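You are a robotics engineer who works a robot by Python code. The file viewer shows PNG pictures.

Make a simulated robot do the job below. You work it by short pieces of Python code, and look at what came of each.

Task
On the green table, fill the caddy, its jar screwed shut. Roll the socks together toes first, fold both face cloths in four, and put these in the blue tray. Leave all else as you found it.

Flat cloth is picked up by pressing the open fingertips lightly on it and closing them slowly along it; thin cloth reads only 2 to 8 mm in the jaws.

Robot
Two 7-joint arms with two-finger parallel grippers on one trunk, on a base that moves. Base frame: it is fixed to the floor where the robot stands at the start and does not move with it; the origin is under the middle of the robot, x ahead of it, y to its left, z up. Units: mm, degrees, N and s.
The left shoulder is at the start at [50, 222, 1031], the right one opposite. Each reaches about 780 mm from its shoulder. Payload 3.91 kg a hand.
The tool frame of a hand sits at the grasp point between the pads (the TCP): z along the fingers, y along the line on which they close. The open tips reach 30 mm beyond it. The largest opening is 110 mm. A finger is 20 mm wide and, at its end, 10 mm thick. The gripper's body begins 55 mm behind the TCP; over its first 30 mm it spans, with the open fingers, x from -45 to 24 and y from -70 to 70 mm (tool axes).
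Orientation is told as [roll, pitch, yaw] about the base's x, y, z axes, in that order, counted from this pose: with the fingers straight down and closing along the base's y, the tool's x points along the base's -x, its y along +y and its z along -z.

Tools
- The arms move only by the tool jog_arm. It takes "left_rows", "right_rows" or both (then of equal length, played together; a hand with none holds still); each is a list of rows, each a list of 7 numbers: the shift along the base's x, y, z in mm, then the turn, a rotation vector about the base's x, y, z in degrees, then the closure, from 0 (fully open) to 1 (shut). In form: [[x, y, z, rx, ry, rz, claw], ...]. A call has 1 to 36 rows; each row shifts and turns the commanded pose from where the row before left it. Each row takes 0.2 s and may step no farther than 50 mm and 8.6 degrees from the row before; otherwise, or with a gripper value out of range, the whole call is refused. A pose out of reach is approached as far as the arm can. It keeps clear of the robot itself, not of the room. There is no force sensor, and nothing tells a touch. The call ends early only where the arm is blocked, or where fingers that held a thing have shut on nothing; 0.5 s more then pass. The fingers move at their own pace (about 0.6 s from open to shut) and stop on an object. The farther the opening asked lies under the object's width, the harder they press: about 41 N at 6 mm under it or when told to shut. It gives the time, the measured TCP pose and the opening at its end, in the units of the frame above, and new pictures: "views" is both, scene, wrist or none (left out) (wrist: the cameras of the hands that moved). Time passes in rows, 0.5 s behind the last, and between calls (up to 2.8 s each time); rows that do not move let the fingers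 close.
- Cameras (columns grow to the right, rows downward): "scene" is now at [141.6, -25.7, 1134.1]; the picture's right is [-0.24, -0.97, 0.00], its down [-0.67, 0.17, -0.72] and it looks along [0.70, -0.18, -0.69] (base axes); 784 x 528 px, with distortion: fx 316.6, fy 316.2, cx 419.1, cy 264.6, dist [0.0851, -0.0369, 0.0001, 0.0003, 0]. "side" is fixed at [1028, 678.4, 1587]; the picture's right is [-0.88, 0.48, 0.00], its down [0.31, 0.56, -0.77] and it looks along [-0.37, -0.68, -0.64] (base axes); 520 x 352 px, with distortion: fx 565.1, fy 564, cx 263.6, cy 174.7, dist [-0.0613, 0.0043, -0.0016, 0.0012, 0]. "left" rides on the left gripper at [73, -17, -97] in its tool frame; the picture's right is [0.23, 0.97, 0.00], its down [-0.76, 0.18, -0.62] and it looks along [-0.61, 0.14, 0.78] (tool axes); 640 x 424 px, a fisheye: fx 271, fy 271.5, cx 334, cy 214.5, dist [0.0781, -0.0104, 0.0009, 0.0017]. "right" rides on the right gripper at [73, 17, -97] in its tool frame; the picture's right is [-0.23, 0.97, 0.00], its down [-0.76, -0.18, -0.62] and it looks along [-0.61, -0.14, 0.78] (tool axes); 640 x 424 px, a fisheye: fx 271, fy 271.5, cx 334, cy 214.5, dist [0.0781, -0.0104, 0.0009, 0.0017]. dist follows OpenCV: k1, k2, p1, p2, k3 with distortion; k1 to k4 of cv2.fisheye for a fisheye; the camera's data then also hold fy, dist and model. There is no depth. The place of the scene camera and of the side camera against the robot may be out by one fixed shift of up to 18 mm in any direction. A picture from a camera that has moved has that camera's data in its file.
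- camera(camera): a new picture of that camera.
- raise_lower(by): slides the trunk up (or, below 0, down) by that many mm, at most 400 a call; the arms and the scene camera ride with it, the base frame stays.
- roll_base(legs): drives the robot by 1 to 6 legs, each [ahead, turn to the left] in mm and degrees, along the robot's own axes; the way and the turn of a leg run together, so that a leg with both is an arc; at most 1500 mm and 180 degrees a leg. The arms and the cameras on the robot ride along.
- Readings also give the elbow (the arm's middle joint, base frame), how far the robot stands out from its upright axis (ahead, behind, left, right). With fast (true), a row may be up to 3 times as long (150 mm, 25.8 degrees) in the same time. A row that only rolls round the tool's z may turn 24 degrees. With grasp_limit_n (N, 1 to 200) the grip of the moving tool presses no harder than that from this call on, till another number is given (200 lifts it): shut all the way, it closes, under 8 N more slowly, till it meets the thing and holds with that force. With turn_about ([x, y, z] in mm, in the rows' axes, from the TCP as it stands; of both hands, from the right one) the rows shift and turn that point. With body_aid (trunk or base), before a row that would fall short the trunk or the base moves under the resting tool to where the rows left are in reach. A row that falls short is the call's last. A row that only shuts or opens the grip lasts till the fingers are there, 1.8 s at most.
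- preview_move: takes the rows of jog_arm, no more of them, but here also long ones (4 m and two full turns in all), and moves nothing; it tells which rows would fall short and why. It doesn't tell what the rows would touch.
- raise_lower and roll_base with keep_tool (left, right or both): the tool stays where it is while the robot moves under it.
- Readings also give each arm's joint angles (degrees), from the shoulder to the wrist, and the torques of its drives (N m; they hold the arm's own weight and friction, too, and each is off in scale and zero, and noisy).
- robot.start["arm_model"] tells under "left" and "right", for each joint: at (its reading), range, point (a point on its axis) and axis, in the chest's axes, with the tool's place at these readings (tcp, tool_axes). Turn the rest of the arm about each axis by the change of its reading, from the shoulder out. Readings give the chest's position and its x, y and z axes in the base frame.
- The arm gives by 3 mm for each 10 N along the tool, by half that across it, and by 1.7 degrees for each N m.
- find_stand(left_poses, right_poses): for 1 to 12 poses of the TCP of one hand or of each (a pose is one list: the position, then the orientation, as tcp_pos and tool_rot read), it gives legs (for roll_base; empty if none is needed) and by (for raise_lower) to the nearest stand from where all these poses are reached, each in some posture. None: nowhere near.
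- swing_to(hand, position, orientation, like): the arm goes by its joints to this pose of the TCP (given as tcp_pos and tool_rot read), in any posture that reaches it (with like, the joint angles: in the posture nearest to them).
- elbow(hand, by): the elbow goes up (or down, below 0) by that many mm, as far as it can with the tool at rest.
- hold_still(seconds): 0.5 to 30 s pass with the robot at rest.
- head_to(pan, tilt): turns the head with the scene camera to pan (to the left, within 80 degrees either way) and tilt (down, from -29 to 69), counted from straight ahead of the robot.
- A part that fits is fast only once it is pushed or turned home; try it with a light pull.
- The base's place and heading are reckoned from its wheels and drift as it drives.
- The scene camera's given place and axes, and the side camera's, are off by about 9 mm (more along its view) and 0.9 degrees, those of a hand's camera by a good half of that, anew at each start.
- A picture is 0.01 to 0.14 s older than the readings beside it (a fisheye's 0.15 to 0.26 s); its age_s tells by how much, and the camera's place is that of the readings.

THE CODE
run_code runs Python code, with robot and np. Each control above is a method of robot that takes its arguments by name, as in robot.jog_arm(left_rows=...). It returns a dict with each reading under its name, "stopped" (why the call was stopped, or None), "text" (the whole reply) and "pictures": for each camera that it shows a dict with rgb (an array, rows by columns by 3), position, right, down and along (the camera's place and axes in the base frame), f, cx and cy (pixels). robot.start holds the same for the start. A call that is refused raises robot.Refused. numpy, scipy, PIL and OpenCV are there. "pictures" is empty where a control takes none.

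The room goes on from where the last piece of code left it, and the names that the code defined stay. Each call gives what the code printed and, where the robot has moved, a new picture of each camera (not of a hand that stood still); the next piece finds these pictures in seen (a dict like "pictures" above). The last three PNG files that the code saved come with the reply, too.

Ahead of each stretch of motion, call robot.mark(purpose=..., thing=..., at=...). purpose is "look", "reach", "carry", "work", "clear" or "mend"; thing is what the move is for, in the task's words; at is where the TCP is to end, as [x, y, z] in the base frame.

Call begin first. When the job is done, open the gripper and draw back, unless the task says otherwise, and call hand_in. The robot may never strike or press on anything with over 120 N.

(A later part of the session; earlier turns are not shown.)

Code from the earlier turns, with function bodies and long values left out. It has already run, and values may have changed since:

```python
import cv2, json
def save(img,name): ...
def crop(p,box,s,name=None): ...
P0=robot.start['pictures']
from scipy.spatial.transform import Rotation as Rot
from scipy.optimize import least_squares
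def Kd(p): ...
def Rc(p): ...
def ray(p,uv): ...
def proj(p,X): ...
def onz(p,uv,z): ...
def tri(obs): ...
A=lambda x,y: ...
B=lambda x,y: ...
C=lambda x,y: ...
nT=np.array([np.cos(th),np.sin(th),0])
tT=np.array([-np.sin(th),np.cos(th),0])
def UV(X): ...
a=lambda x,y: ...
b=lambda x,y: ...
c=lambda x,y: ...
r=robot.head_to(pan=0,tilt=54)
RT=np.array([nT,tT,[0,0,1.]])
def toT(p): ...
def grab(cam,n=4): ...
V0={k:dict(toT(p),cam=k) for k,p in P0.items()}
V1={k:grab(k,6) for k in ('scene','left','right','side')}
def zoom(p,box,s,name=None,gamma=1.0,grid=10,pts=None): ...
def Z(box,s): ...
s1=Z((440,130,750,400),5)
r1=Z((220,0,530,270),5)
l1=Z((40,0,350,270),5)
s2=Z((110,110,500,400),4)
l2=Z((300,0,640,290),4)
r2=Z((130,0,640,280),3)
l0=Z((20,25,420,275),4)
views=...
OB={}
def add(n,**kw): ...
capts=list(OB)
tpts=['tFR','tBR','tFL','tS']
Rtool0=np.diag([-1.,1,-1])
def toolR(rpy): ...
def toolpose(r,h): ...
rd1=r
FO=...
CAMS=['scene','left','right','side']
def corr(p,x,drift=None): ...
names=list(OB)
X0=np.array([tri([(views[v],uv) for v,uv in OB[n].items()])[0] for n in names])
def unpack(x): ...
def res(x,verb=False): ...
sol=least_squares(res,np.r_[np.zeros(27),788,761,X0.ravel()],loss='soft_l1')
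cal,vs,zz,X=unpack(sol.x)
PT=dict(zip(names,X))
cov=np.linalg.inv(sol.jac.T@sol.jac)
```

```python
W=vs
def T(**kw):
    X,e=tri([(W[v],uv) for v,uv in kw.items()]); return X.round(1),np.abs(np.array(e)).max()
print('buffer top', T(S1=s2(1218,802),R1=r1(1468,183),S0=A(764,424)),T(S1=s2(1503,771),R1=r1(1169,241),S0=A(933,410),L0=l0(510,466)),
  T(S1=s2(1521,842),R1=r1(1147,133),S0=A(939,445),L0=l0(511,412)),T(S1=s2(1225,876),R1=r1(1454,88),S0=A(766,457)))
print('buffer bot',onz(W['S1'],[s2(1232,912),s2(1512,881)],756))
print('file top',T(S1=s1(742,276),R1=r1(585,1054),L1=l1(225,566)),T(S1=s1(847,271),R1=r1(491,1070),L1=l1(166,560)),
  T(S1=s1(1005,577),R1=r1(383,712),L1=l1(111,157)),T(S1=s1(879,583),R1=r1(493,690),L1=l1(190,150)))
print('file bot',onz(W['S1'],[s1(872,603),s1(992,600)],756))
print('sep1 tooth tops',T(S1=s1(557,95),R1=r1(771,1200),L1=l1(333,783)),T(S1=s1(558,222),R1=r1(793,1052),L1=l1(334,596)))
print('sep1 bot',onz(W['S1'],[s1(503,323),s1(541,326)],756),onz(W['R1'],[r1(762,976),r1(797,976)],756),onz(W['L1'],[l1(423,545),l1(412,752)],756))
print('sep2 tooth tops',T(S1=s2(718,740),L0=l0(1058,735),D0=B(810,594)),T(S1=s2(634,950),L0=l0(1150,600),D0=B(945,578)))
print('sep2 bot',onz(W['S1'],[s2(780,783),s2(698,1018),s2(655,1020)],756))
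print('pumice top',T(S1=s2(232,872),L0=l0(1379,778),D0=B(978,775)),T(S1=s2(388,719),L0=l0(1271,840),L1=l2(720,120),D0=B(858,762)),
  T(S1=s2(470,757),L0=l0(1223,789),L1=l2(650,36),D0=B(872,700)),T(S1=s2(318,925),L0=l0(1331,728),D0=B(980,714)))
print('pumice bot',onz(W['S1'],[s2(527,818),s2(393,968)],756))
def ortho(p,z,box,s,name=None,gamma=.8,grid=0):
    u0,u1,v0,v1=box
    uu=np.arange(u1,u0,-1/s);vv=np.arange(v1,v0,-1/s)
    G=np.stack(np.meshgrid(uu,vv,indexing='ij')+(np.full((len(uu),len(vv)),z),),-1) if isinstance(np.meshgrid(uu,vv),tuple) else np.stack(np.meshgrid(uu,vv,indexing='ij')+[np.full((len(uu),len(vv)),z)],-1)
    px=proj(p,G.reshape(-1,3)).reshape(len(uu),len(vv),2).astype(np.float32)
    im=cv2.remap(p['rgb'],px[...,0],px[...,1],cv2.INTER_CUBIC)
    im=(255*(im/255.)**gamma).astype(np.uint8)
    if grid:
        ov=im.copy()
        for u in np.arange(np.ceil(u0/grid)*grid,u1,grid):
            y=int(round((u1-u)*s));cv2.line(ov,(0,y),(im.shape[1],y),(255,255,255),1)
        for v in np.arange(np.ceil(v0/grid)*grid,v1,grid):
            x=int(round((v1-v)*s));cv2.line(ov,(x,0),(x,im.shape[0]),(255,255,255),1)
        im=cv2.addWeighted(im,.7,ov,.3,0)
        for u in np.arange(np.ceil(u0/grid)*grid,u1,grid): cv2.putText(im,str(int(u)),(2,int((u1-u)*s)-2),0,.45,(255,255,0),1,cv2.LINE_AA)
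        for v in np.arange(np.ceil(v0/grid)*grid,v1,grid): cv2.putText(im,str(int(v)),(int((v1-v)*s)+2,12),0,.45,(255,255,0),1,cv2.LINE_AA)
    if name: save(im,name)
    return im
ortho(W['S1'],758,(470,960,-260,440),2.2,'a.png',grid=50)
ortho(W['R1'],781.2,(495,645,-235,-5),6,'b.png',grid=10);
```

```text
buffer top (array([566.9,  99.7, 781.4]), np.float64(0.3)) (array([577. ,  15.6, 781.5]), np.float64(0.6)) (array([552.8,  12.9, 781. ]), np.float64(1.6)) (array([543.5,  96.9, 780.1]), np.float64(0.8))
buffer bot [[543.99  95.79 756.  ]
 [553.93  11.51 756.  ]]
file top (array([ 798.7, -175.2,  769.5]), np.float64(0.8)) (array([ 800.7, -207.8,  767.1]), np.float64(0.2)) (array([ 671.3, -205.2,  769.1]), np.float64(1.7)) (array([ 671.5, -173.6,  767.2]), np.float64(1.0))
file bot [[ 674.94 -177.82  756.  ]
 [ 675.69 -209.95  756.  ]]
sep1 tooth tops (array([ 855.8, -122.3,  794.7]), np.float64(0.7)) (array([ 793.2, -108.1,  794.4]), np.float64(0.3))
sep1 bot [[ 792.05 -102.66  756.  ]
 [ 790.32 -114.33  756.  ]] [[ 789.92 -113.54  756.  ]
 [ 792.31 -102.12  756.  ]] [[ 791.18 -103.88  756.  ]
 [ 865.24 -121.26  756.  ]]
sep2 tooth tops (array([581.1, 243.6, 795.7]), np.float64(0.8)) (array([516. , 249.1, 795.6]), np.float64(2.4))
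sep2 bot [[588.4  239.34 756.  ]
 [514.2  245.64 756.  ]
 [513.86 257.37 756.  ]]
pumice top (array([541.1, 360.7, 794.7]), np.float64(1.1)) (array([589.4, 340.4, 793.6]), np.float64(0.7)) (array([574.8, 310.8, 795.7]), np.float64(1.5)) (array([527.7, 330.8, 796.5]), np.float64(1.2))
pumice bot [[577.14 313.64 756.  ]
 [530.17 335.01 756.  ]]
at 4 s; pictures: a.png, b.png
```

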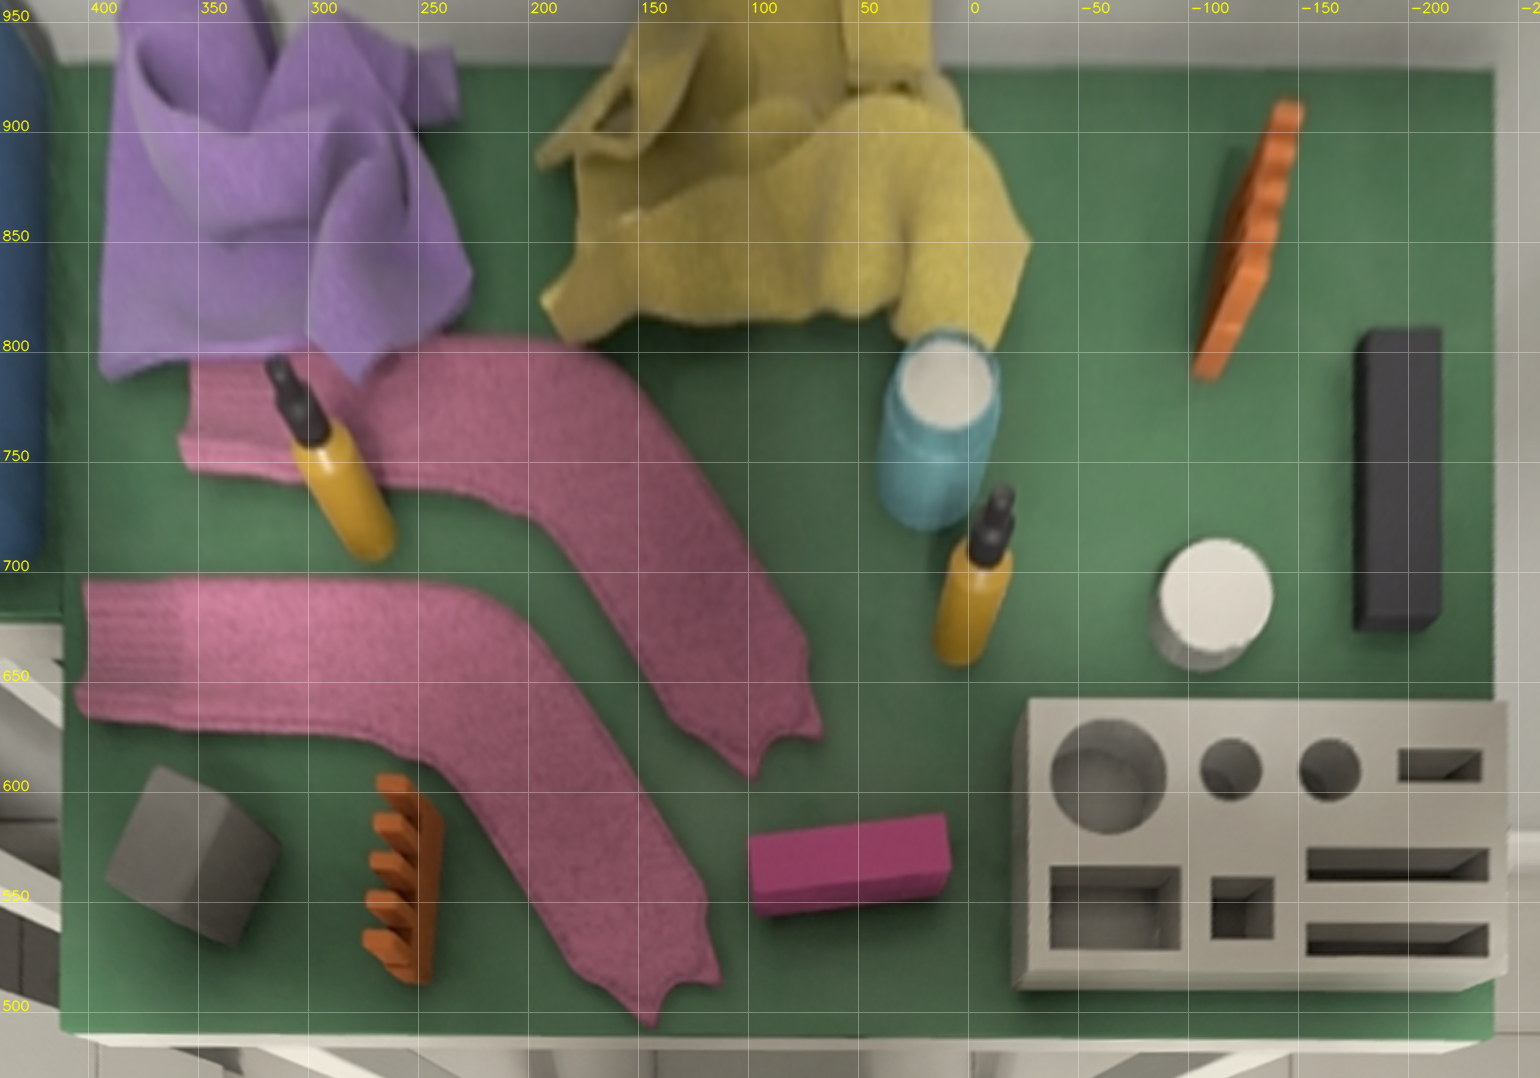

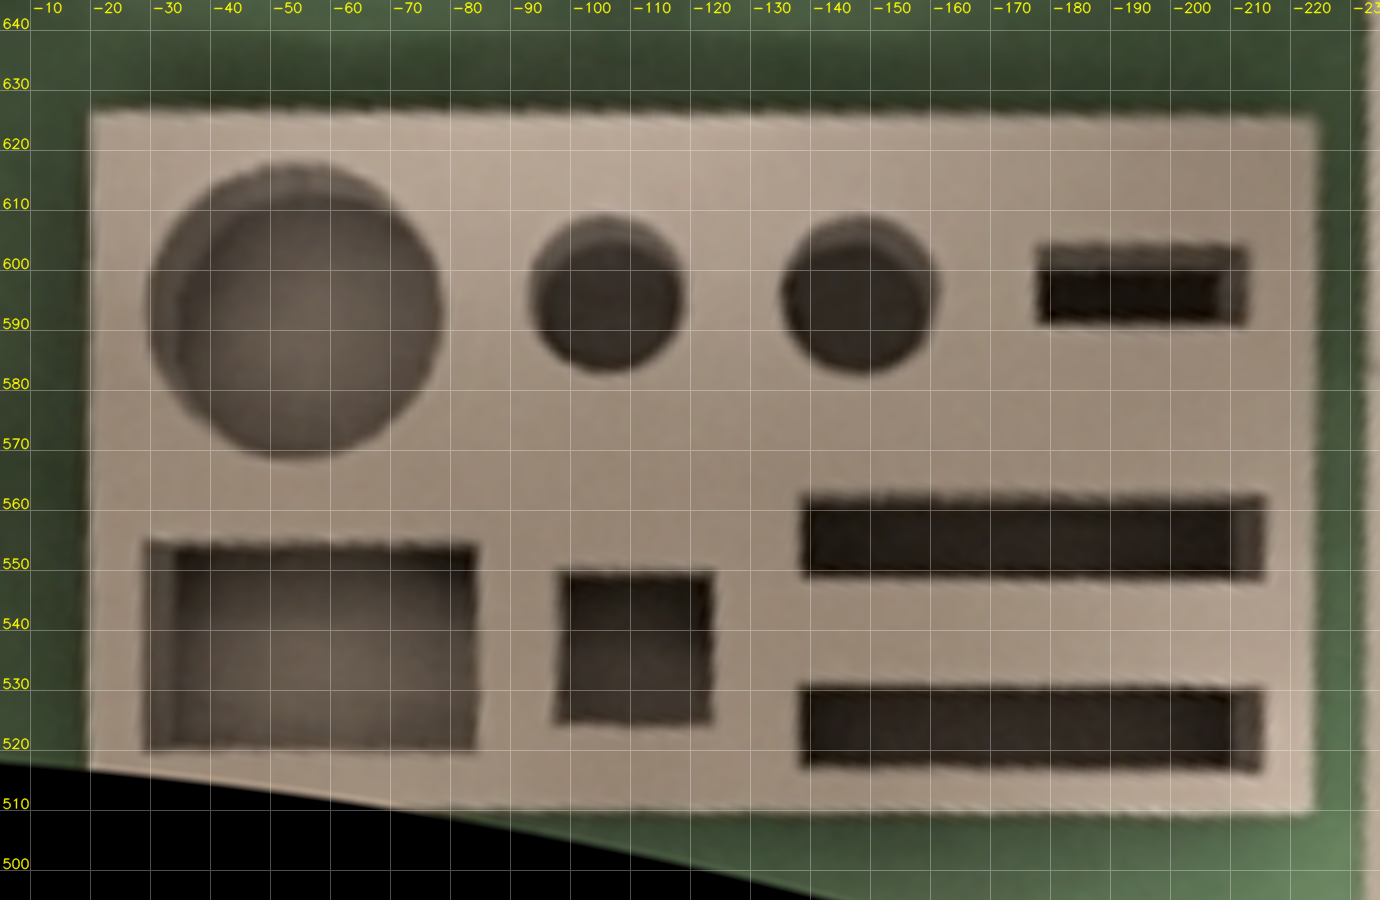

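```python
lib=r'''
import numpy as np, cv2
from scipy.ndimage import map_coordinates, gaussian_filter1d
from scipy.spatial import ConvexHull
def edge_search(p,q,n,rng=3.0,pol=0,sig=0.7):
    im=p['rgb'].astype(np.float32); H,Wd=im.shape[:2]
    st=.25; ts=np.arange(-rng-2,rng+2.01,st); tg=np.c_[-n[:,1],n[:,0]]
    prof=0
    for o in (-1,0,1):
        xy=q[:,None,:]+ts[None,:,None]*n[:,None,:]+o*tg[:,None,:]
        prof=prof+cv2.remap(im,xy[...,0].astype(np.float32),xy[...,1].astype(np.float32),cv2.INTER_CUBIC,borderMode=cv2.BORDER_REPLICATE)/3
    g=gaussian_filter1d(prof,sig/st,axis=1,order=1)/st
    m=np.linalg.norm(g,axis=2) if pol==0 else np.maximum(pol*g.sum(2)/1.732,0)
    k0=int(2/st); mm=m[:,k0:-k0]*np.exp(-.5*(ts[k0:-k0]/(rng*1.0))**2)[None]
    k=mm.argmax(1)+k0; i=np.arange(len(q))
    for _ in range(6):
        k=np.clip(k+(m[i,k+1]>m[i,k])*1-((m[i,k-1]>m[i,k])&(m[i,k+1]<=m[i,k]))*1,1,len(ts)-2)
    a,b,c=m[i,k-1],m[i,k],m[i,k+1]
    off=ts[k]+st*np.clip(.5*(a-c)/np.minimum(a-2*b+c,-1e-6),-1,1)
    ok=(np.abs(off)<rng)&(q[:,0]>4)&(q[:,0]<Wd-5)&(q[:,1]>4)&(q[:,1]<H-5)
    return q+off[:,None]*n,b*ok
def boxpts(x0,x1,y0,y1,z0,z1): return np.array([[x,y,z] for x in(x0,x1) for y in(y0,y1) for z in(z0,z1)],float)
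def dense(P,n=8):
    return np.vstack([P[i]+(P[j]-P[i])*t for i in range(len(P)) for j in range(i) for t in np.linspace(0,1,n)])
def handboxes(op):
    o=op/2
    return [boxpts(-10,10,o,o+10,-55,30),boxpts(-10,10,-o-10,-o,-55,30),boxpts(-11,11,o,o+16,-58,5),boxpts(-11,11,-o-16,-o,-58,5)]
def occmask(p,extra=()):
    H,Wd=p['rgb'].shape[:2]; m=np.zeros((H,Wd),np.uint8)
    for h,(t,R,op) in p.get('hands',{}).items():
        bs=handboxes(op)
        if p['cam']==h: bs=bs+[boxpts(-20,26,-80,80,-70,-54)]
        else: bs=bs+[boxpts(-48,26,-75,75,-130,-54),boxpts(-45,45,-45,45,-230,-100),boxpts(20,95,-40,40,-125,-80)]
        for b in bs:
            X=t+dense(b)@R.T
            X=X[(X-p['position'])@p['along']>10]
            if len(X)>3:
                q=np.clip(proj(p,X),-2000,3000); cv2.fillConvexPoly(m,cv2.convexHull(q.round().astype(np.int32)),1)
    for X in extra:
        cv2.fillConvexPoly(m,cv2.convexHull(np.clip(proj(p,X),-2000,3000).round().astype(np.int32)),1)
    if p['model']=='fisheye':
        m[p['rgb'].max(2)<10]=1; m[300:]=1
    return cv2.dilate(m,np.ones((7,7),np.uint8))
def free(m,q):
    H,Wd=m.shape; x=np.clip(q[:,0].round().astype(int),0,Wd-1);y=np.clip(q[:,1].round().astype(int),0,H-1)
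    return m[y,x]==0
# caddy model: x=[u,v,yaw,z]+dims ; rects (cu,cv,hu,hv), circles (cu,cv,r) in caddy frame
CN=['out','pum','sq','sa','sb','file','jar','h1','h2']
def caddy_curves(pose,dims):
    P=[];Nn=[];tag=[]
    for k in CN:
        d=dims[k]
        if len(d)==4:
            cu,cv_,hu,hv=d; hu0,hv0=DIM0[k][2:]
            for s in(-1,1):
                t=np.linspace(-1,1,max(3,int(hv0/1.5)))*(1-2.5/hv0); P.append(np.c_[cu+s*hu+0*t,cv_+t*hv]);Nn.append(np.c_[s+0*t,0*t]);tag+=[k]*len(t)
                t=np.linspace(-1,1,max(3,int(hu0/1.5)))*(1-2.5/hu0); P.append(np.c_[cu+t*hu,cv_+s*hv+0*t]);Nn.append(np.c_[0*t,s+0*t]);tag+=[k]*len(t)
        else:
            t=np.linspace(0,2*np.pi,int(DIM0[k][2]*2.2),endpoint=False);n=np.c_[np.cos(t),np.sin(t)]
            P.append(np.array(d[:2])+d[2]*n);Nn.append(n);tag+=[k]*len(t)
    P=np.vstack(P);Nn=np.vstack(Nn);tag=np.array(tag)
    Nn[tag=='out']*=-1   # normal points onto the caddy's top face
    a=np.radians(pose[2]);Q=np.array([[np.cos(a),-np.sin(a)],[np.sin(a),np.cos(a)]])
    return np.c_[P@Q.T+pose[:2],np.full(len(P),pose[3])],np.c_[Nn@Q.T,np.zeros(len(P))],tag
def img_normals(p,X,N,T=None):
    if T is None: T=np.cross(N,[0,0,1.])
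    q=proj(p,X);t=proj(p,X+.3*T)-q;t/=np.linalg.norm(t,axis=1)[:,None]+1e-12
    n=np.c_[-t[:,1],t[:,0]];s=np.sign(((proj(p,X+.3*N)-q)*n).sum(1));return q,n*s[:,None]
def caddy_obs(p,pose,dims,rng=2.5,extra=(),thr=7):
    X,N,tag=caddy_curves(pose,dims);q,n=img_normals(p,X,N)
    e,s=edge_search(p,q,n,rng,pol=1)
    ok=(s>thr)&free(occmask(p,extra),q)&((X-p['position'])@p['along']>20)
    ok&=~((tag=='out')&(((p['position']-X)*N).sum(1)<0))   # outer edges above a visible side wall are weak
    return np.where(ok)[0],e[ok],n[ok]
'''
exec(lib)
CP=np.array([568.,-121.5,-0.15,781.2])
def loc(u,v):
    a=np.radians(CP[2]);du,dv=u-CP[0],v-CP[1];return [du*np.cos(a)+dv*np.sin(a),-du*np.sin(a)+dv*np.cos(a)]
DIM0={'out':[0,0,58.1,101.7],'pum':loc(537.2,-56.6)+[17.4,27.8],'sq':loc(537.1,-110.5)+[13.1,13.2],'sa':loc(555.7,-176.6)+[7.1,38.6],'sb':loc(523.7,-176.5)+[7.1,38.6],
 'file':loc(597.6,-195)+[6.8,17.5],'jar':loc(593.1,-54)+[24.8],'h1':loc(596,-106.1)+[13.2],'h2':loc(595.8,-148.4)+[13.3]}
DIM={k:np.array(v) for k,v in DIM0.items()}
def hands_of(r): return {h:toolpose(r,h)+(r[h+'_opening'],) for h in('left','right')}
for k in V1: V1[k]['hands']=hands_of(rd1)
for k in V0: V0[k]['hands']=hands_of(robot.start)
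CAL={k:v.copy() for k,v in cal.items()}
def cc(p): return corr(p,CAL[p['cam']])
for k,nm in(('scene','a.png'),('right','b.png')):
    p=cc(V1[k]);idx,e,n=caddy_obs(p,CP,DIM)
    X,N,tag=caddy_curves(CP,DIM);d=((proj(p,X[idx])-e)*n).sum(1);print(k,len(idx),d.mean(),d.std())
    zoom(p,(490,250,750,390) if k=='scene' else (230,0,450,130),6,nm,pts=e)
r=robot.preview_move(right_rows=[[100,0,-200,0,0,0,0]]);print(r['text'])
```

```text
code10:91: RuntimeWarning: Mean of empty slice.
  X,N,tag=caddy_curves(CP,DIM);d=((proj(p,X[idx])-e)*n).sum(1);print(k,len(idx),d.mean(),d.std())
numpy/_core/_methods.py:144: RuntimeWarning: invalid value encountered in scalar divide
  ret = ret.dtype.type(ret / rcount)
numpy/_core/_methods.py:222: RuntimeWarning: Degrees of freedom <= 0 for slice
  ret = _var(a, axis=axis, dtype=dtype, out=out, ddof=ddof,
numpy/_core/_methods.py:180: RuntimeWarning: invalid value encountered in divide
  arrmean = um.true_divide(arrmean, div, out=arrmean,
numpy/_core/_methods.py:214: RuntimeWarning: invalid value encountered in scalar divide
  ret = ret.dtype.type(ret / rcount)
scene 0 nan nan
right 524 0.08182851840928582 0.26753584356976307
every row is in reach
at 4 s; pictures: scene, side, a.png, b.png
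```

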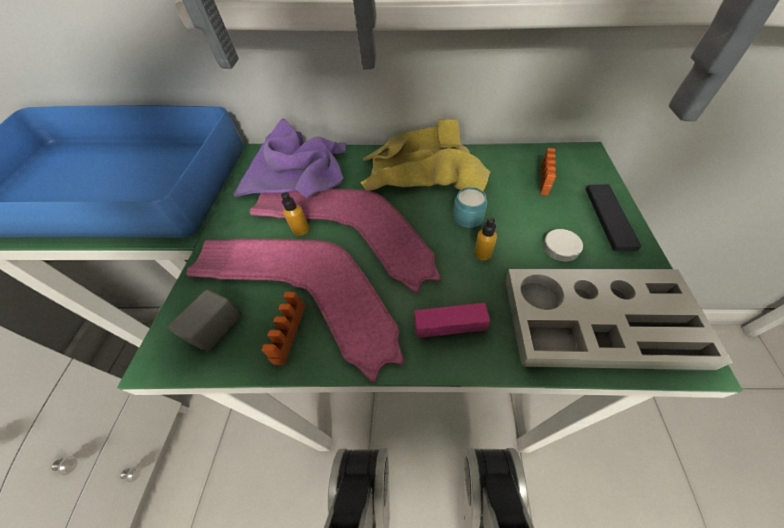

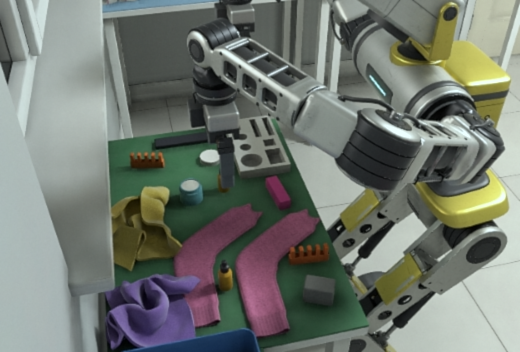

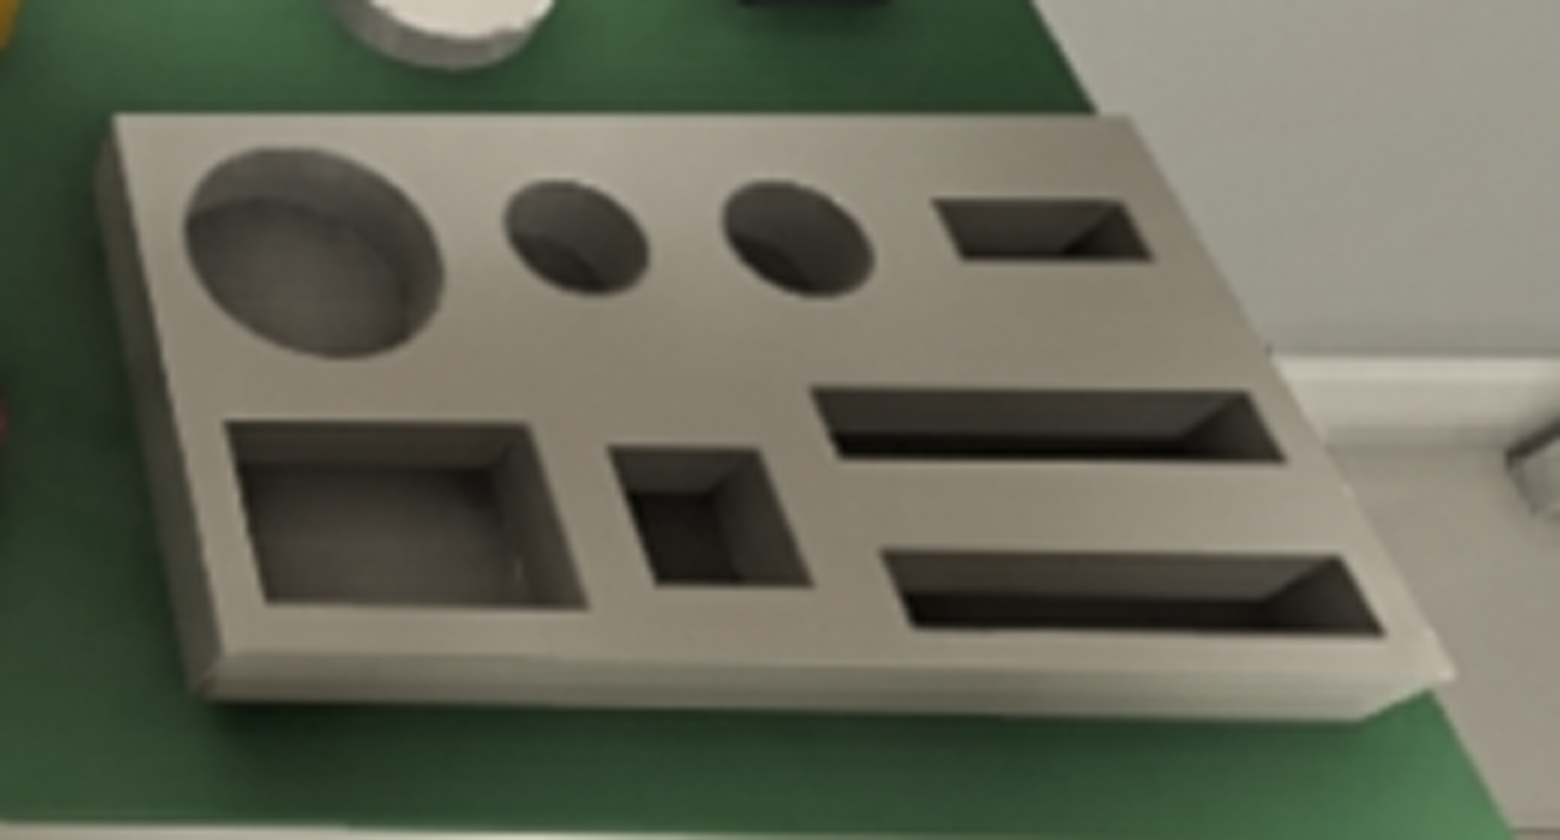

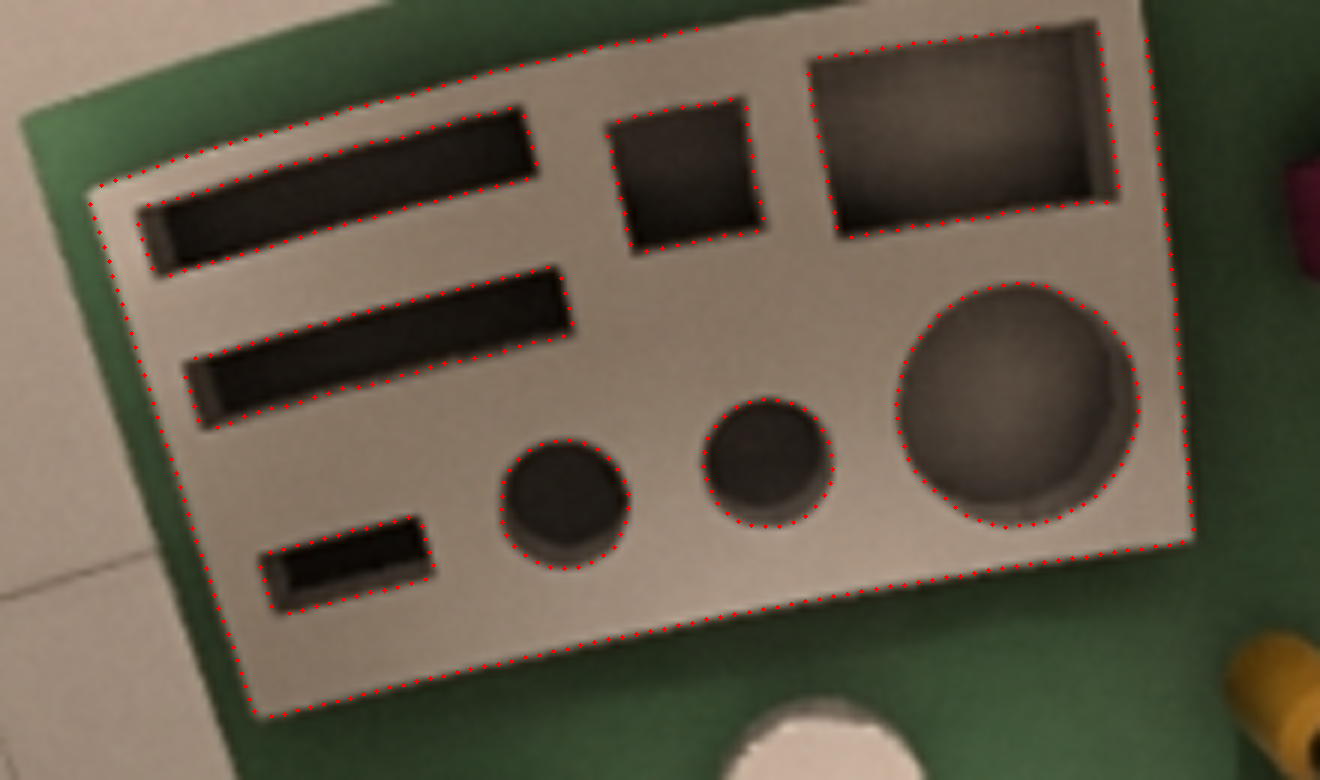

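```python
lib=lib.replace("X=X[(X-p['position'])@p['along']>10]","d_=X-p['position'];X=X[(d_@p['along'])/np.linalg.norm(d_,axis=1)>(0.54 if p['model']!='fisheye' else 0.1)]")
exec(lib)
from scipy.spatial.transform import Slerp
def Rt(yaw=0,pitch=0,roll=0): return Rot.from_euler('xyz',[roll,pitch,yaw],degrees=True).as_matrix()@Rtool0
def rv(v): return Rot.from_rotvec(v,degrees=True).as_matrix()
def ypr(R): return Rot.from_matrix(R@Rtool0.T).as_euler('xyz',degrees=True)[::-1]
LAST=rd1
CMD={h:[toolpose(rd1,h)[0],toolpose(rd1,h)[1],110.] for h in('left','right')}
def wp(p=None,R=None,op=None,v=42,w=8.2,wait=0): return dict(p=p,R=R,op=op,v=v,w=w,wait=wait)
def densepath(h,wps,start=None):
    p,R,op=start or CMD[h]; ts=[0.];ps=[np.array(p,float)];Rs=[R];ops=[op]
    for k in wps:
        p2=ps[-1] if k['p'] is None else np.array(k['p'],float);R2=Rs[-1] if k['R'] is None else k['R'];o2=ops[-1] if k['op'] is None else k['op']
        ang=np.degrees(Rot.from_matrix(R2@Rs[-1].T).magnitude())
        dt=max(np.linalg.norm(p2-ps[-1])/k['v'],ang/k['w'],k['wait'],1e-3)
        ts.append(ts[-1]+dt);ps.append(p2);Rs.append(R2);ops.append(o2)
    return np.array(ts),np.array(ps),Rs,np.array(ops)
def sample(dp,n=None,sm=1.2):
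    ts,ps,Rs,ops=dp;Tt=ts[-1]+sm
    if n is None: n=max(1,int(np.ceil(Tt-1e-6)))
    sl=Slerp(ts,Rot.from_matrix(Rs));out=[]
    for i in range(1,n+1):
        t=np.clip(i*Tt/n-np.linspace(0,sm,9),0,ts[-1])
        out.append((np.array([np.interp(t,ts,ps[:,j]).mean() for j in range(3)]),sl(t).mean().as_matrix(),float(np.interp(t[0],ts,ops))))
    return out
def torows(h,S_):
    p,R,_=CMD[h];rows=[]
    for p2,R2,o in S_:
        rows.append(list(RT.T@(p2-p))+list(RT.T@Rot.from_matrix(R2@R.T).as_rotvec(degrees=True))+[float(np.clip(1-o/110,0,1))]);p,R=p2,R2
    return [[float(x) for x in r] for r in rows]
def plan(left=None,right=None,sm=1.2,sync=True):
    S_={};dps={h:densepath(h,w) for h,w in(('left',left),('right',right)) if w}
    n=max(max(1,int(np.ceil(d[0][-1]+sm-1e-6))) for d in dps.values())
    for h,d in dps.items():
        s=sample(d,n if sync else None,sm);S_[h]=s+[s[-1]]*(n-len(s))
    return S_
def status(r=None):
    r=r or LAST
    for h in('left','right'):
        t,R=toolpose(r,h)
        print(h[0].upper(),t.round(1),'ypr',ypr(R).round(1),'op',r[h+'_opening'],'| err',(t-CMD[h][0]).round(1),Rot.from_matrix(R@CMD[h][1].T).as_rotvec(degrees=True).round(1),'| q',np.round(r[h+'_joint angles']).astype(int).tolist(),'tq',r[h+'_joint torques'])
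    print('t',r['time'],'chest',(RT@np.array(r['chest position'])).round(1),'stopped:',r['stopped'])
def preview(left=None,right=None,sm=1.2,sync=True):
    S_=plan(left,right,sm,sync);n=len(next(iter(S_.values())));st=int(np.ceil(n/36))
    rows={h+'_rows':torows(h,s[::-1][::st][::-1]) for h,s in S_.items()}
    r=robot.preview_move(**rows);print(n,'rows:',r['text']);return r
def play(S_,verb=True,**kw):
    global LAST
    n=len(next(iter(S_.values())))
    for i in range(0,n,36):
        rows={h+'_rows':torows(h,s[i:i+36]) for h,s in S_.items()}
        r=robot.jog_arm(**rows,**kw);LAST=r
        for h,s in S_.items(): CMD[h]=list(s[i:i+36][-1])
        if r['stopped']:
            print('STOPPED',r['text']);break
    if verb: status(r)
    return r
def go(left=None,right=None,sm=1.2,sync=True,verb=True,**kw): return play(plan(left,right,sm,sync),verb,**kw)
def mark(purpose,thing,at): robot.mark(purpose=purpose,thing=thing,at=[float(x) for x in RT.T@np.array(at,float)])
def look(cam,n=4):
    p=grab(cam,n);p['hands']=hands_of(LAST);return p
AM=robot.start['arm_model']
def fk(h,q,chest=None):
    m=AM[h];R=np.eye(3);t=np.zeros(3);pts=[]
    for i in range(7):
        P=np.array(m['point'][i]);pts.append(R@P+t)
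        Q=rv(np.array(m['axis'][i])/np.linalg.norm(m['axis'][i])*(q[i]-m['at'][i]))
        t=t+R@(P-Q@P);R=R@Q
    Cx=RT@np.array(LAST['chest axes']).T;c0=RT@np.array(LAST['chest position']) if chest is None else np.array(chest)
    return c0+Cx@(R@np.array(m['tcp'])+t),Cx@R@np.array(m['tool_axes']).T,np.array(pts)@Cx.T+c0
def ik(h,p,R,q0=None,chest=None,wq=.02):
    m=AM[h];rg=np.array(m['range']);q0=np.array(LAST[h+'_joint angles'] if q0 is None else q0,float)
    def f(q):
        t,Rr_,_=fk(h,q,chest);return np.r_[t-p,3*Rot.from_matrix(Rr_@R.T).as_rotvec(degrees=True),wq*(q-q0)]
    s=least_squares(f,np.clip(q0,rg[:,0]+2.1,rg[:,1]-2.1),bounds=(rg[:,0]+2,rg[:,1]-2));return s.x,np.linalg.norm(s.fun[:6])
print(fk('left',LAST['left_joint angles'])[0],CMD['left'][0],fk('right',LAST['right_joint angles'])[0],CMD['right'][0])
for h,p,R in [('right',(824,-115,812),Rt(-13)),('right',(555,-176,815),Rt(-90)),('left',(550,246,812),Rt(-5)),('left',(524,-176,815),Rt(90)),('left',(558,336,812),Rt(-23)),('left',(558,336,812),Rt(67))]:
    q,e=ik(h,np.array(p),R);print(h,p,q.round(0),round(e,1),fk(h,q)[2][3].round(0))
preview(right=[wp((800,-110,880),Rt(-13),50),wp((824,-115,812))]);
preview(left=[wp((550,246,880),Rt(-5),50),wp((550,246,812)),wp((550,246,880)),wp((524,-176,880),Rt(90)),wp((524,-176,815))]);
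```

```text
[ 701.64  197.56 1019.26] [ 701.42  197.62 1019.1 ] [ 598.68 -139.06 1027.94] [ 598.64 -139.21 1027.9 ]
right (824, -115, 812) [ -64.  145.   45.   86.  -65.   54. -129.] 46.8 [ 547. -296. 1128.]
right (555, -176, 815) [-38. 118.  25. 139. -87.  63. -27.] 0.0 [ 421. -396. 1136.]
left (550, 246, 812) [ 104.   50. -112.  138.  -92.   76.  -98.] 0.0 [ 513.  524. 1072.]
left (524, -176, 815) [ 82. -21. -90.  82. -98.  80.  13.] 49.9 [581. 182. 994.]
left (558, 336, 812) [ 107.   72. -115.  138.  -94.   80. -138.] 0.0 [ 420.  584. 1054.]
left (558, 336, 812) [ 106.   72. -114.  138.  -94.   80.  -48.] 0.0 [ 420.  584. 1052.]
9 rows: right hand would fall short: row 7, 8, 9 (row 7: joint 1, 2 at its end (1 is at the shoulder); short by 31.0 mm and 1.0 degrees; another posture of the arm reaches the last pose; with body_aid the robot looks for a place from which the rows are in reach)
23 rows: left hand would fall short: row 20, 21, 22 (row 20: joint 2 at its end (1 is at the shoulder); short by 32.0 mm and 7.0 degrees; no clear posture reaches the last pose from here; it does with the tool turned by [-29.0, 8.0, 0.0] degrees about the base axes; with body_aid the robot looks for a place from which the rows are in reach)
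at 4 s; pictures: scene, side
```

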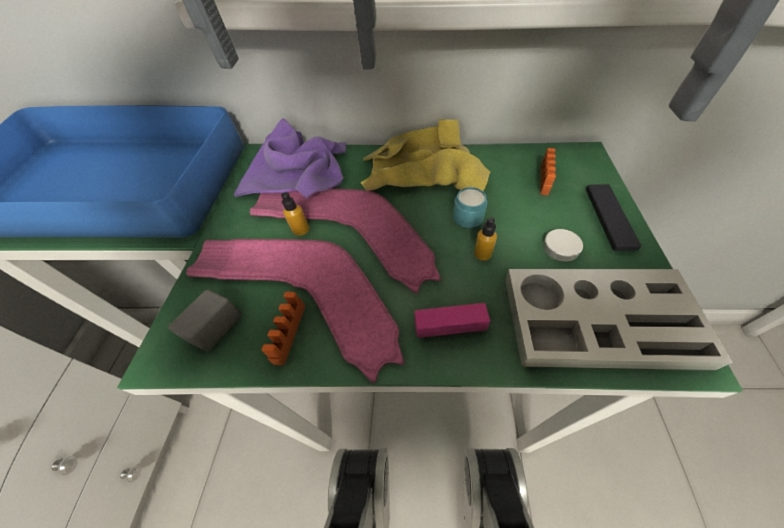

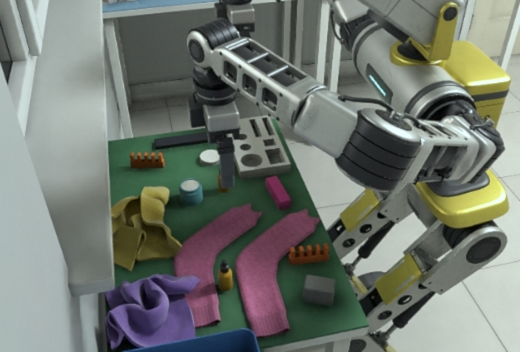

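```python
ch=RT@np.array(LAST['chest position']);print(ch)
for dz in(-80,0,80):
    print('dz',dz)
    for u in(530,600,700,780,850):
        q=np.array([110,40,-105,110,-70,80,0.]);row=[]
        for v in(500,400,300,200,100,0,-60,-110,-150,-180):
            q_,e=ik('left',np.array([u,v,815.]),Rt(120),q0=q,chest=ch+[0,0,dz]);row.append(int(e))
            if e<2:q=q_
        print(u,row,q.round(0))
for p,R in[((537,-57,815),Rt(90)),((596,-106,815),Rt(90)),((524,-176,815),Rt(90))]:
    preview(left=[wp((550,246,880),Rt(-5),50),wp((550,246,812)),wp((550,246,880)),wp((p[0],p[1],880),R),wp(p)]);
for q0 in([130,40,-110,90,-70,80,-130],[100,40,-90,90,-70,80,-130],[60,40,-60,90,-70,80,-130]):
  for p,R in[((790,-108,880),Rt(-13)),((824,-115,812),Rt(-13)),((555,-176,815),Rt(-90)),((550,246,812),Rt(-5)),((550,246,812),Rt(-185))]:
    q,e=ik('right',np.array(p),R,q0=q0);print(p,q.round(0),round(e,1),fk('right',q)[2][3].round(0))
```

```text
[ 263.53   84.24 1030.6 ]
dz -80
530 [0, 0, 3, 0, 0, 0, 0, 4, 31, 51] [107. -13. -92.  94. -74.  83.  45.]
600 [0, 0, 0, 0, 0, 0, 0, 2, 29, 49] [106. -12. -95.  82. -73.  84.  32.]
700 [0, 0, 0, 0, 0, 0, 0, 18, 43, 62] [ 105.  -16. -100.   56.  -70.   86.   10.]
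780 [0, 0, 0, 0, 0, 0, 16, 43, 66, 84] [ 102.  -13. -104.   42.  -70.   88.   -7.]
850 [0, 0, 0, 0, 0, 24, 49, 72, 93, 110] [ 100.   -8. -106.   28.  -71.   91.  -26.]
dz 0
530 [0, 0, 6, 0, 0, 0, 0, 5, 31, 51] [ 90. -13. -95.  95. -90.  85.  48.]
600 [0, 0, 0, 0, 0, 0, 0, 2, 29, 49] [ 94. -12. -99.  83. -85.  81.  34.]
700 [0, 0, 0, 0, 0, 0, 0, 17, 42, 62] [  95.  -17. -104.   57.  -78.   80.   12.]
780 [0, 0, 0, 0, 0, 0, 15, 42, 65, 84] [  94.  -13. -106.   43.  -75.   81.   -6.]
850 [0, 0, 0, 0, 0, 22, 48, 72, 93, 110] [  92.   -7. -107.   30.  -74.   83.  -24.]
dz 80
530 [0, 0, 0, 0, 0, 0, 0, 3, 29, 50] [  76.  -13. -100.   91. -103.   84.   46.]
600 [0, 0, 0, 0, 0, 0, 0, 3, 30, 50] [  82.  -13. -103.   79.  -95.   78.   33.]
700 [0, 0, 0, 0, 0, 0, 0, 21, 46, 65] [  85.  -18. -107.   52.  -84.   75.   10.]
780 [0, 0, 0, 0, 0, 0, 20, 47, 70, 88] [  84.  -16. -109.   37.  -79.   75.   -8.]
850 [0, 0, 0, 0, 0, 28, 53, 78, 99, 116] [  82.  -13. -109.   17.  -76.   77.  -30.]
23 rows: every row is in reach
23 rows: left hand would fall short: row 19, 20, 21, 22 (row 19: the arm would meet the other arm; short by 21.0 mm and 6.0 degrees; the last pose is in reach with the trunk moved by 50.0 mm; with body_aid the robot looks for a place from which the rows are in reach)
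23 rows: left hand would fall short: row 20, 21, 22 (row 20: joint 2 at its end (1 is at the shoulder); short by 32.0 mm and 7.0 degrees; no clear posture reaches the last pose from here; it does with the tool turned by [-29.0, 8.0, 0.0] degrees about the base axes; with body_aid the robot looks for a place from which the rows are in reach)
(790, -108, 880) [ 112.   32. -118.   79.  -69.   79. -126.] 0.0 [ 562. -278. 1119.]
(824, -115, 812) [ 102.   27. -118.   67.  -71.   74. -133.] 0.0 [ 584. -257. 1076.]
(555, -176, 815) [ 118.   73. -127.  139.  -92.   77.  -27.] 0.0 [ 410. -418. 1068.]
(550, 246, 812) [ 111.  -20. -112.   87.  -66.   64.  -77.] 0.0 [ 570.  -16. 1122.]
(550, 246, 812) [ 140.  -21. -136.  107. -162.  -20. -147.] 78.4 [ 501.  -18. 1230.]
(790, -108, 880) [ 101.   35. -100.   79.  -80.   88. -124.] 0.0 [ 566. -290. 1076.]
(824, -115, 812) [  94.   30. -102.   67.  -83.   81. -131.] 0.0 [ 582. -268. 1043.]
(555, -176, 815) [ 93.  76. -99. 139. -95.  85. -27.] 0.0 [ 406. -422. 1032.]
(550, 246, 812) [  98.  -17. -101.   87.  -82.   77.  -73.] 0.0 [ 591.  -33. 1065.]
(550, 246, 812) [ 140.  -21. -136.  107. -162.  -20. -147.] 78.4 [ 501.  -18. 1230.]
(790, -108, 880) [  85.   34.  -74.   79.  -97.  102. -124.] 0.0 [ 571. -288. 1014.]
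(824, -115, 812) [  81.   30.  -78.   67. -100.   93. -131.] 0.0 [ 579. -268.  990.]
(555, -176, 815) [ 57.  74. -61. 139. -98.  94. -28.] 0.0 [ 401. -420.  986.]
(550, 246, 812) [  79.  -15.  -87.   87. -101.   96.  -73.] 0.0 [590. -39. 977.]
(550, 246, 812) [  60.  -19.  -72.   87. -122.  113.  100.] 0.0 [556. -24. 899.]
at 4 s; pictures: scene, side
```

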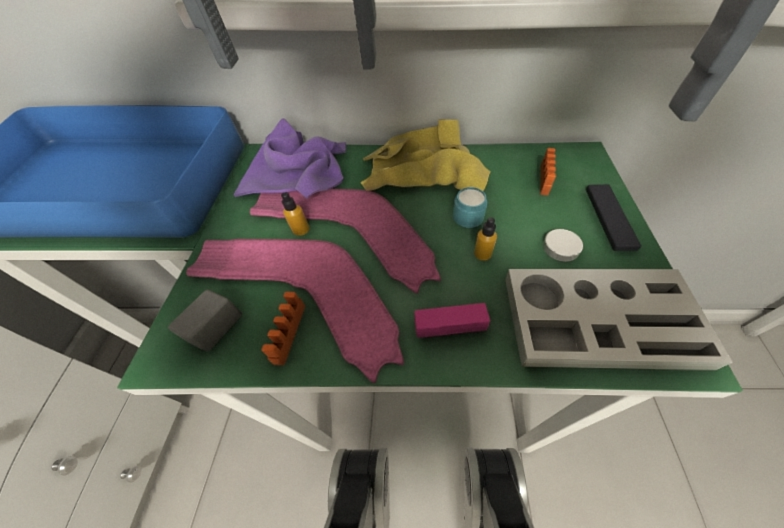

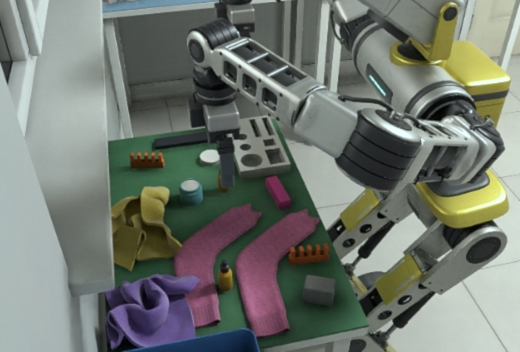

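```python
qa=np.array(LAST['right_joint angles'])
for q0 in([110,40,-115,100,-65,82,-126],[130,40,-125,100,-55,75,-126]):
    qb,e=ik('right',np.array([700,-100,930.]),Rt(-13),q0=q0);print(qb.round(0),e)
    for s in np.linspace(0,1,7):
        t,R,pts=fk('right',qa+(qb-qa)*s);print('  ',t.round(0),ypr(R).round(0),pts[3].round(0),pts[5].round(0))
```

```text
[ 121.   42. -113.  103.  -68.   84. -112.] 0.003198877808393044
   [ 599. -139. 1028.] [ 0. -0.  0.] [ 401. -350. 1222.] [ 598. -139. 1218.]
   [ 602. -237. 1032.] [-22.  -3.  12.] [ 326. -400. 1172.] [ 579. -269. 1218.]
   [ 606. -274.  994.] [-33.   4.  25.] [ 306. -430. 1092.] [ 573. -348. 1166.]
   [ 632. -241.  950.] [-30.  12.  33.] [ 346. -434. 1026.] [ 609. -347. 1107.]
   [ 661. -167.  928.] [-21.  15.  32.] [ 422. -415. 1010.] [ 663. -276. 1084.]
   [ 678. -104.  921.] [-14.  11.  20.] [ 492. -376. 1054.] [ 695. -176. 1096.]
   [ 700. -100.  930.] [-13.   0.   0.] [ 519. -324. 1143.] [ 700. -100. 1120.]
[ 132.   37. -129.  103.  -60.   75. -117.] 0.0024699539053152364
   [ 599. -139. 1028.] [ 0. -0.  0.] [ 401. -350. 1222.] [ 598. -139. 1218.]
   [ 602. -236. 1030.] [-23.  -2.  14.] [ 322. -403. 1168.] [ 578. -277. 1214.]
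   [ 610. -262.  989.] [-31.   6.  30.] [ 307. -431. 1083.] [ 576. -353. 1153.]
   [ 639. -211.  949.] [-25.  14.  39.] [ 358. -433. 1019.] [ 620. -336. 1091.]
   [ 662. -125.  931.] [-15.  17.  38.] [ 440. -408. 1018.] [ 674. -248. 1075.]
   [673. -70. 920.] [-9. 12. 23.] [ 503. -363. 1083.] [ 698. -150. 1091.]
   [ 700. -100.  930.] [-13.   0.   0.] [ 507. -304. 1186.] [ 700. -100. 1120.]
at 4 s; pictures: none, as the robot has not moved
```

```python
def rpy_base(R): return [float(x) for x in Rot.from_matrix(RT.T@R@Rtool0.T).as_euler('xyz',degrees=True)]
def swing(h,p,R,like):
    global LAST
    r=robot.swing_to(hand=h,position=[float(x) for x in RT.T@np.array(p,float)],orientation=rpy_base(R),like=[float(x) for x in like]);LAST=r
    CMD[h][0]=np.array(p,float);CMD[h][1]=R;status();return r
mark('reach','toe separator',(824,-115,812))
r=swing('right',(700,-100,930),Rt(-13),[118,42,-112,103,-70,84,-112])
RV=[V1['right'],look('right')]
```

```text
L [ 701.3  197.6 1019.4] ypr [0.2 0.  0. ] op 109.8 | err [-0.1 -0.   0.3] [0. 0. 0.] | q [121, 29, -99, 90, -63, 96, -120] tq [9.98, -0.11, 7.37, -2.99, -0.04, 0.02, -0.02]
R [ 699.8 -100.5  930.4] ypr [-13.    0.1   0.1] op 109.8 | err [-0.2 -0.5  0.4] [ 0.1  0.1 -0. ] | q [119, 43, -111, 102, -70, 85, -112] tq [10.09, -1.84, 5.55, -1.46, 0.06, 0.13, -0.12]
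t 9.4 chest [ 263.4   84.2 1030.5] stopped: None
at 9 s; pictures: scene, right, side
```

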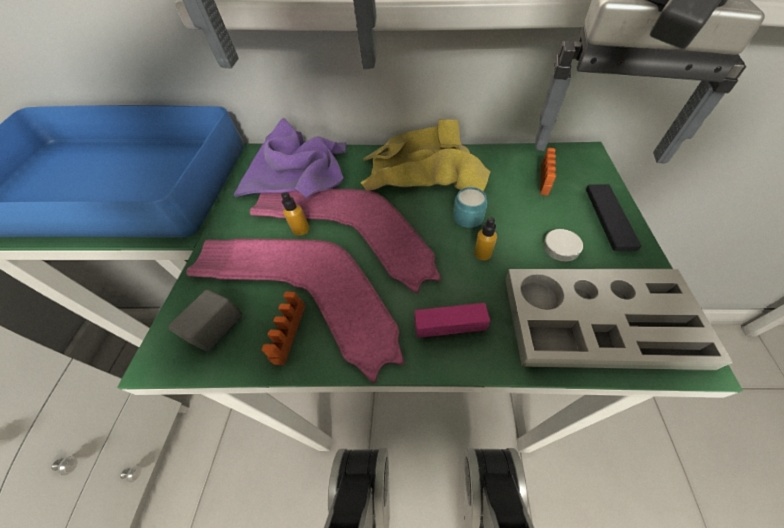

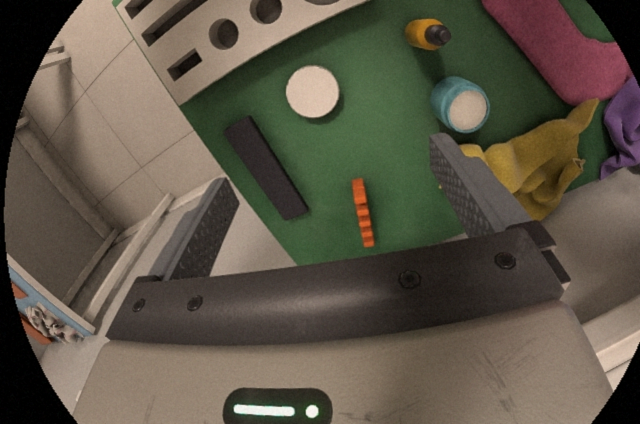

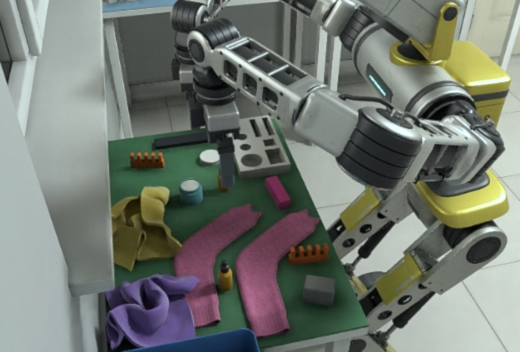

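```python
p=cc(RV[1])
X,N,tag=caddy_curves(CP,DIM)
zoom(p,(110,0,510,280),4,'a.png',.7,pts=np.vstack([proj(p,X[::2]),proj(p,[PT['lid'],PT['jar'],PT['b1'],[855.8,-122.3,794.7],[793.2,-108.1,794.4],[792,-102.7,756],[790,-114,756]])]))
V1['scene2']=look('scene',6)
a1=zoom(V1['scene'],(250,280,320,375),10,gamma=.7);a2=zoom(V0['side'],(280,225,350,320),10,gamma=.7)
save(np.hstack([a1,a2]),'b.png')
```

```text
at 9 s; pictures: a.png, b.png
```

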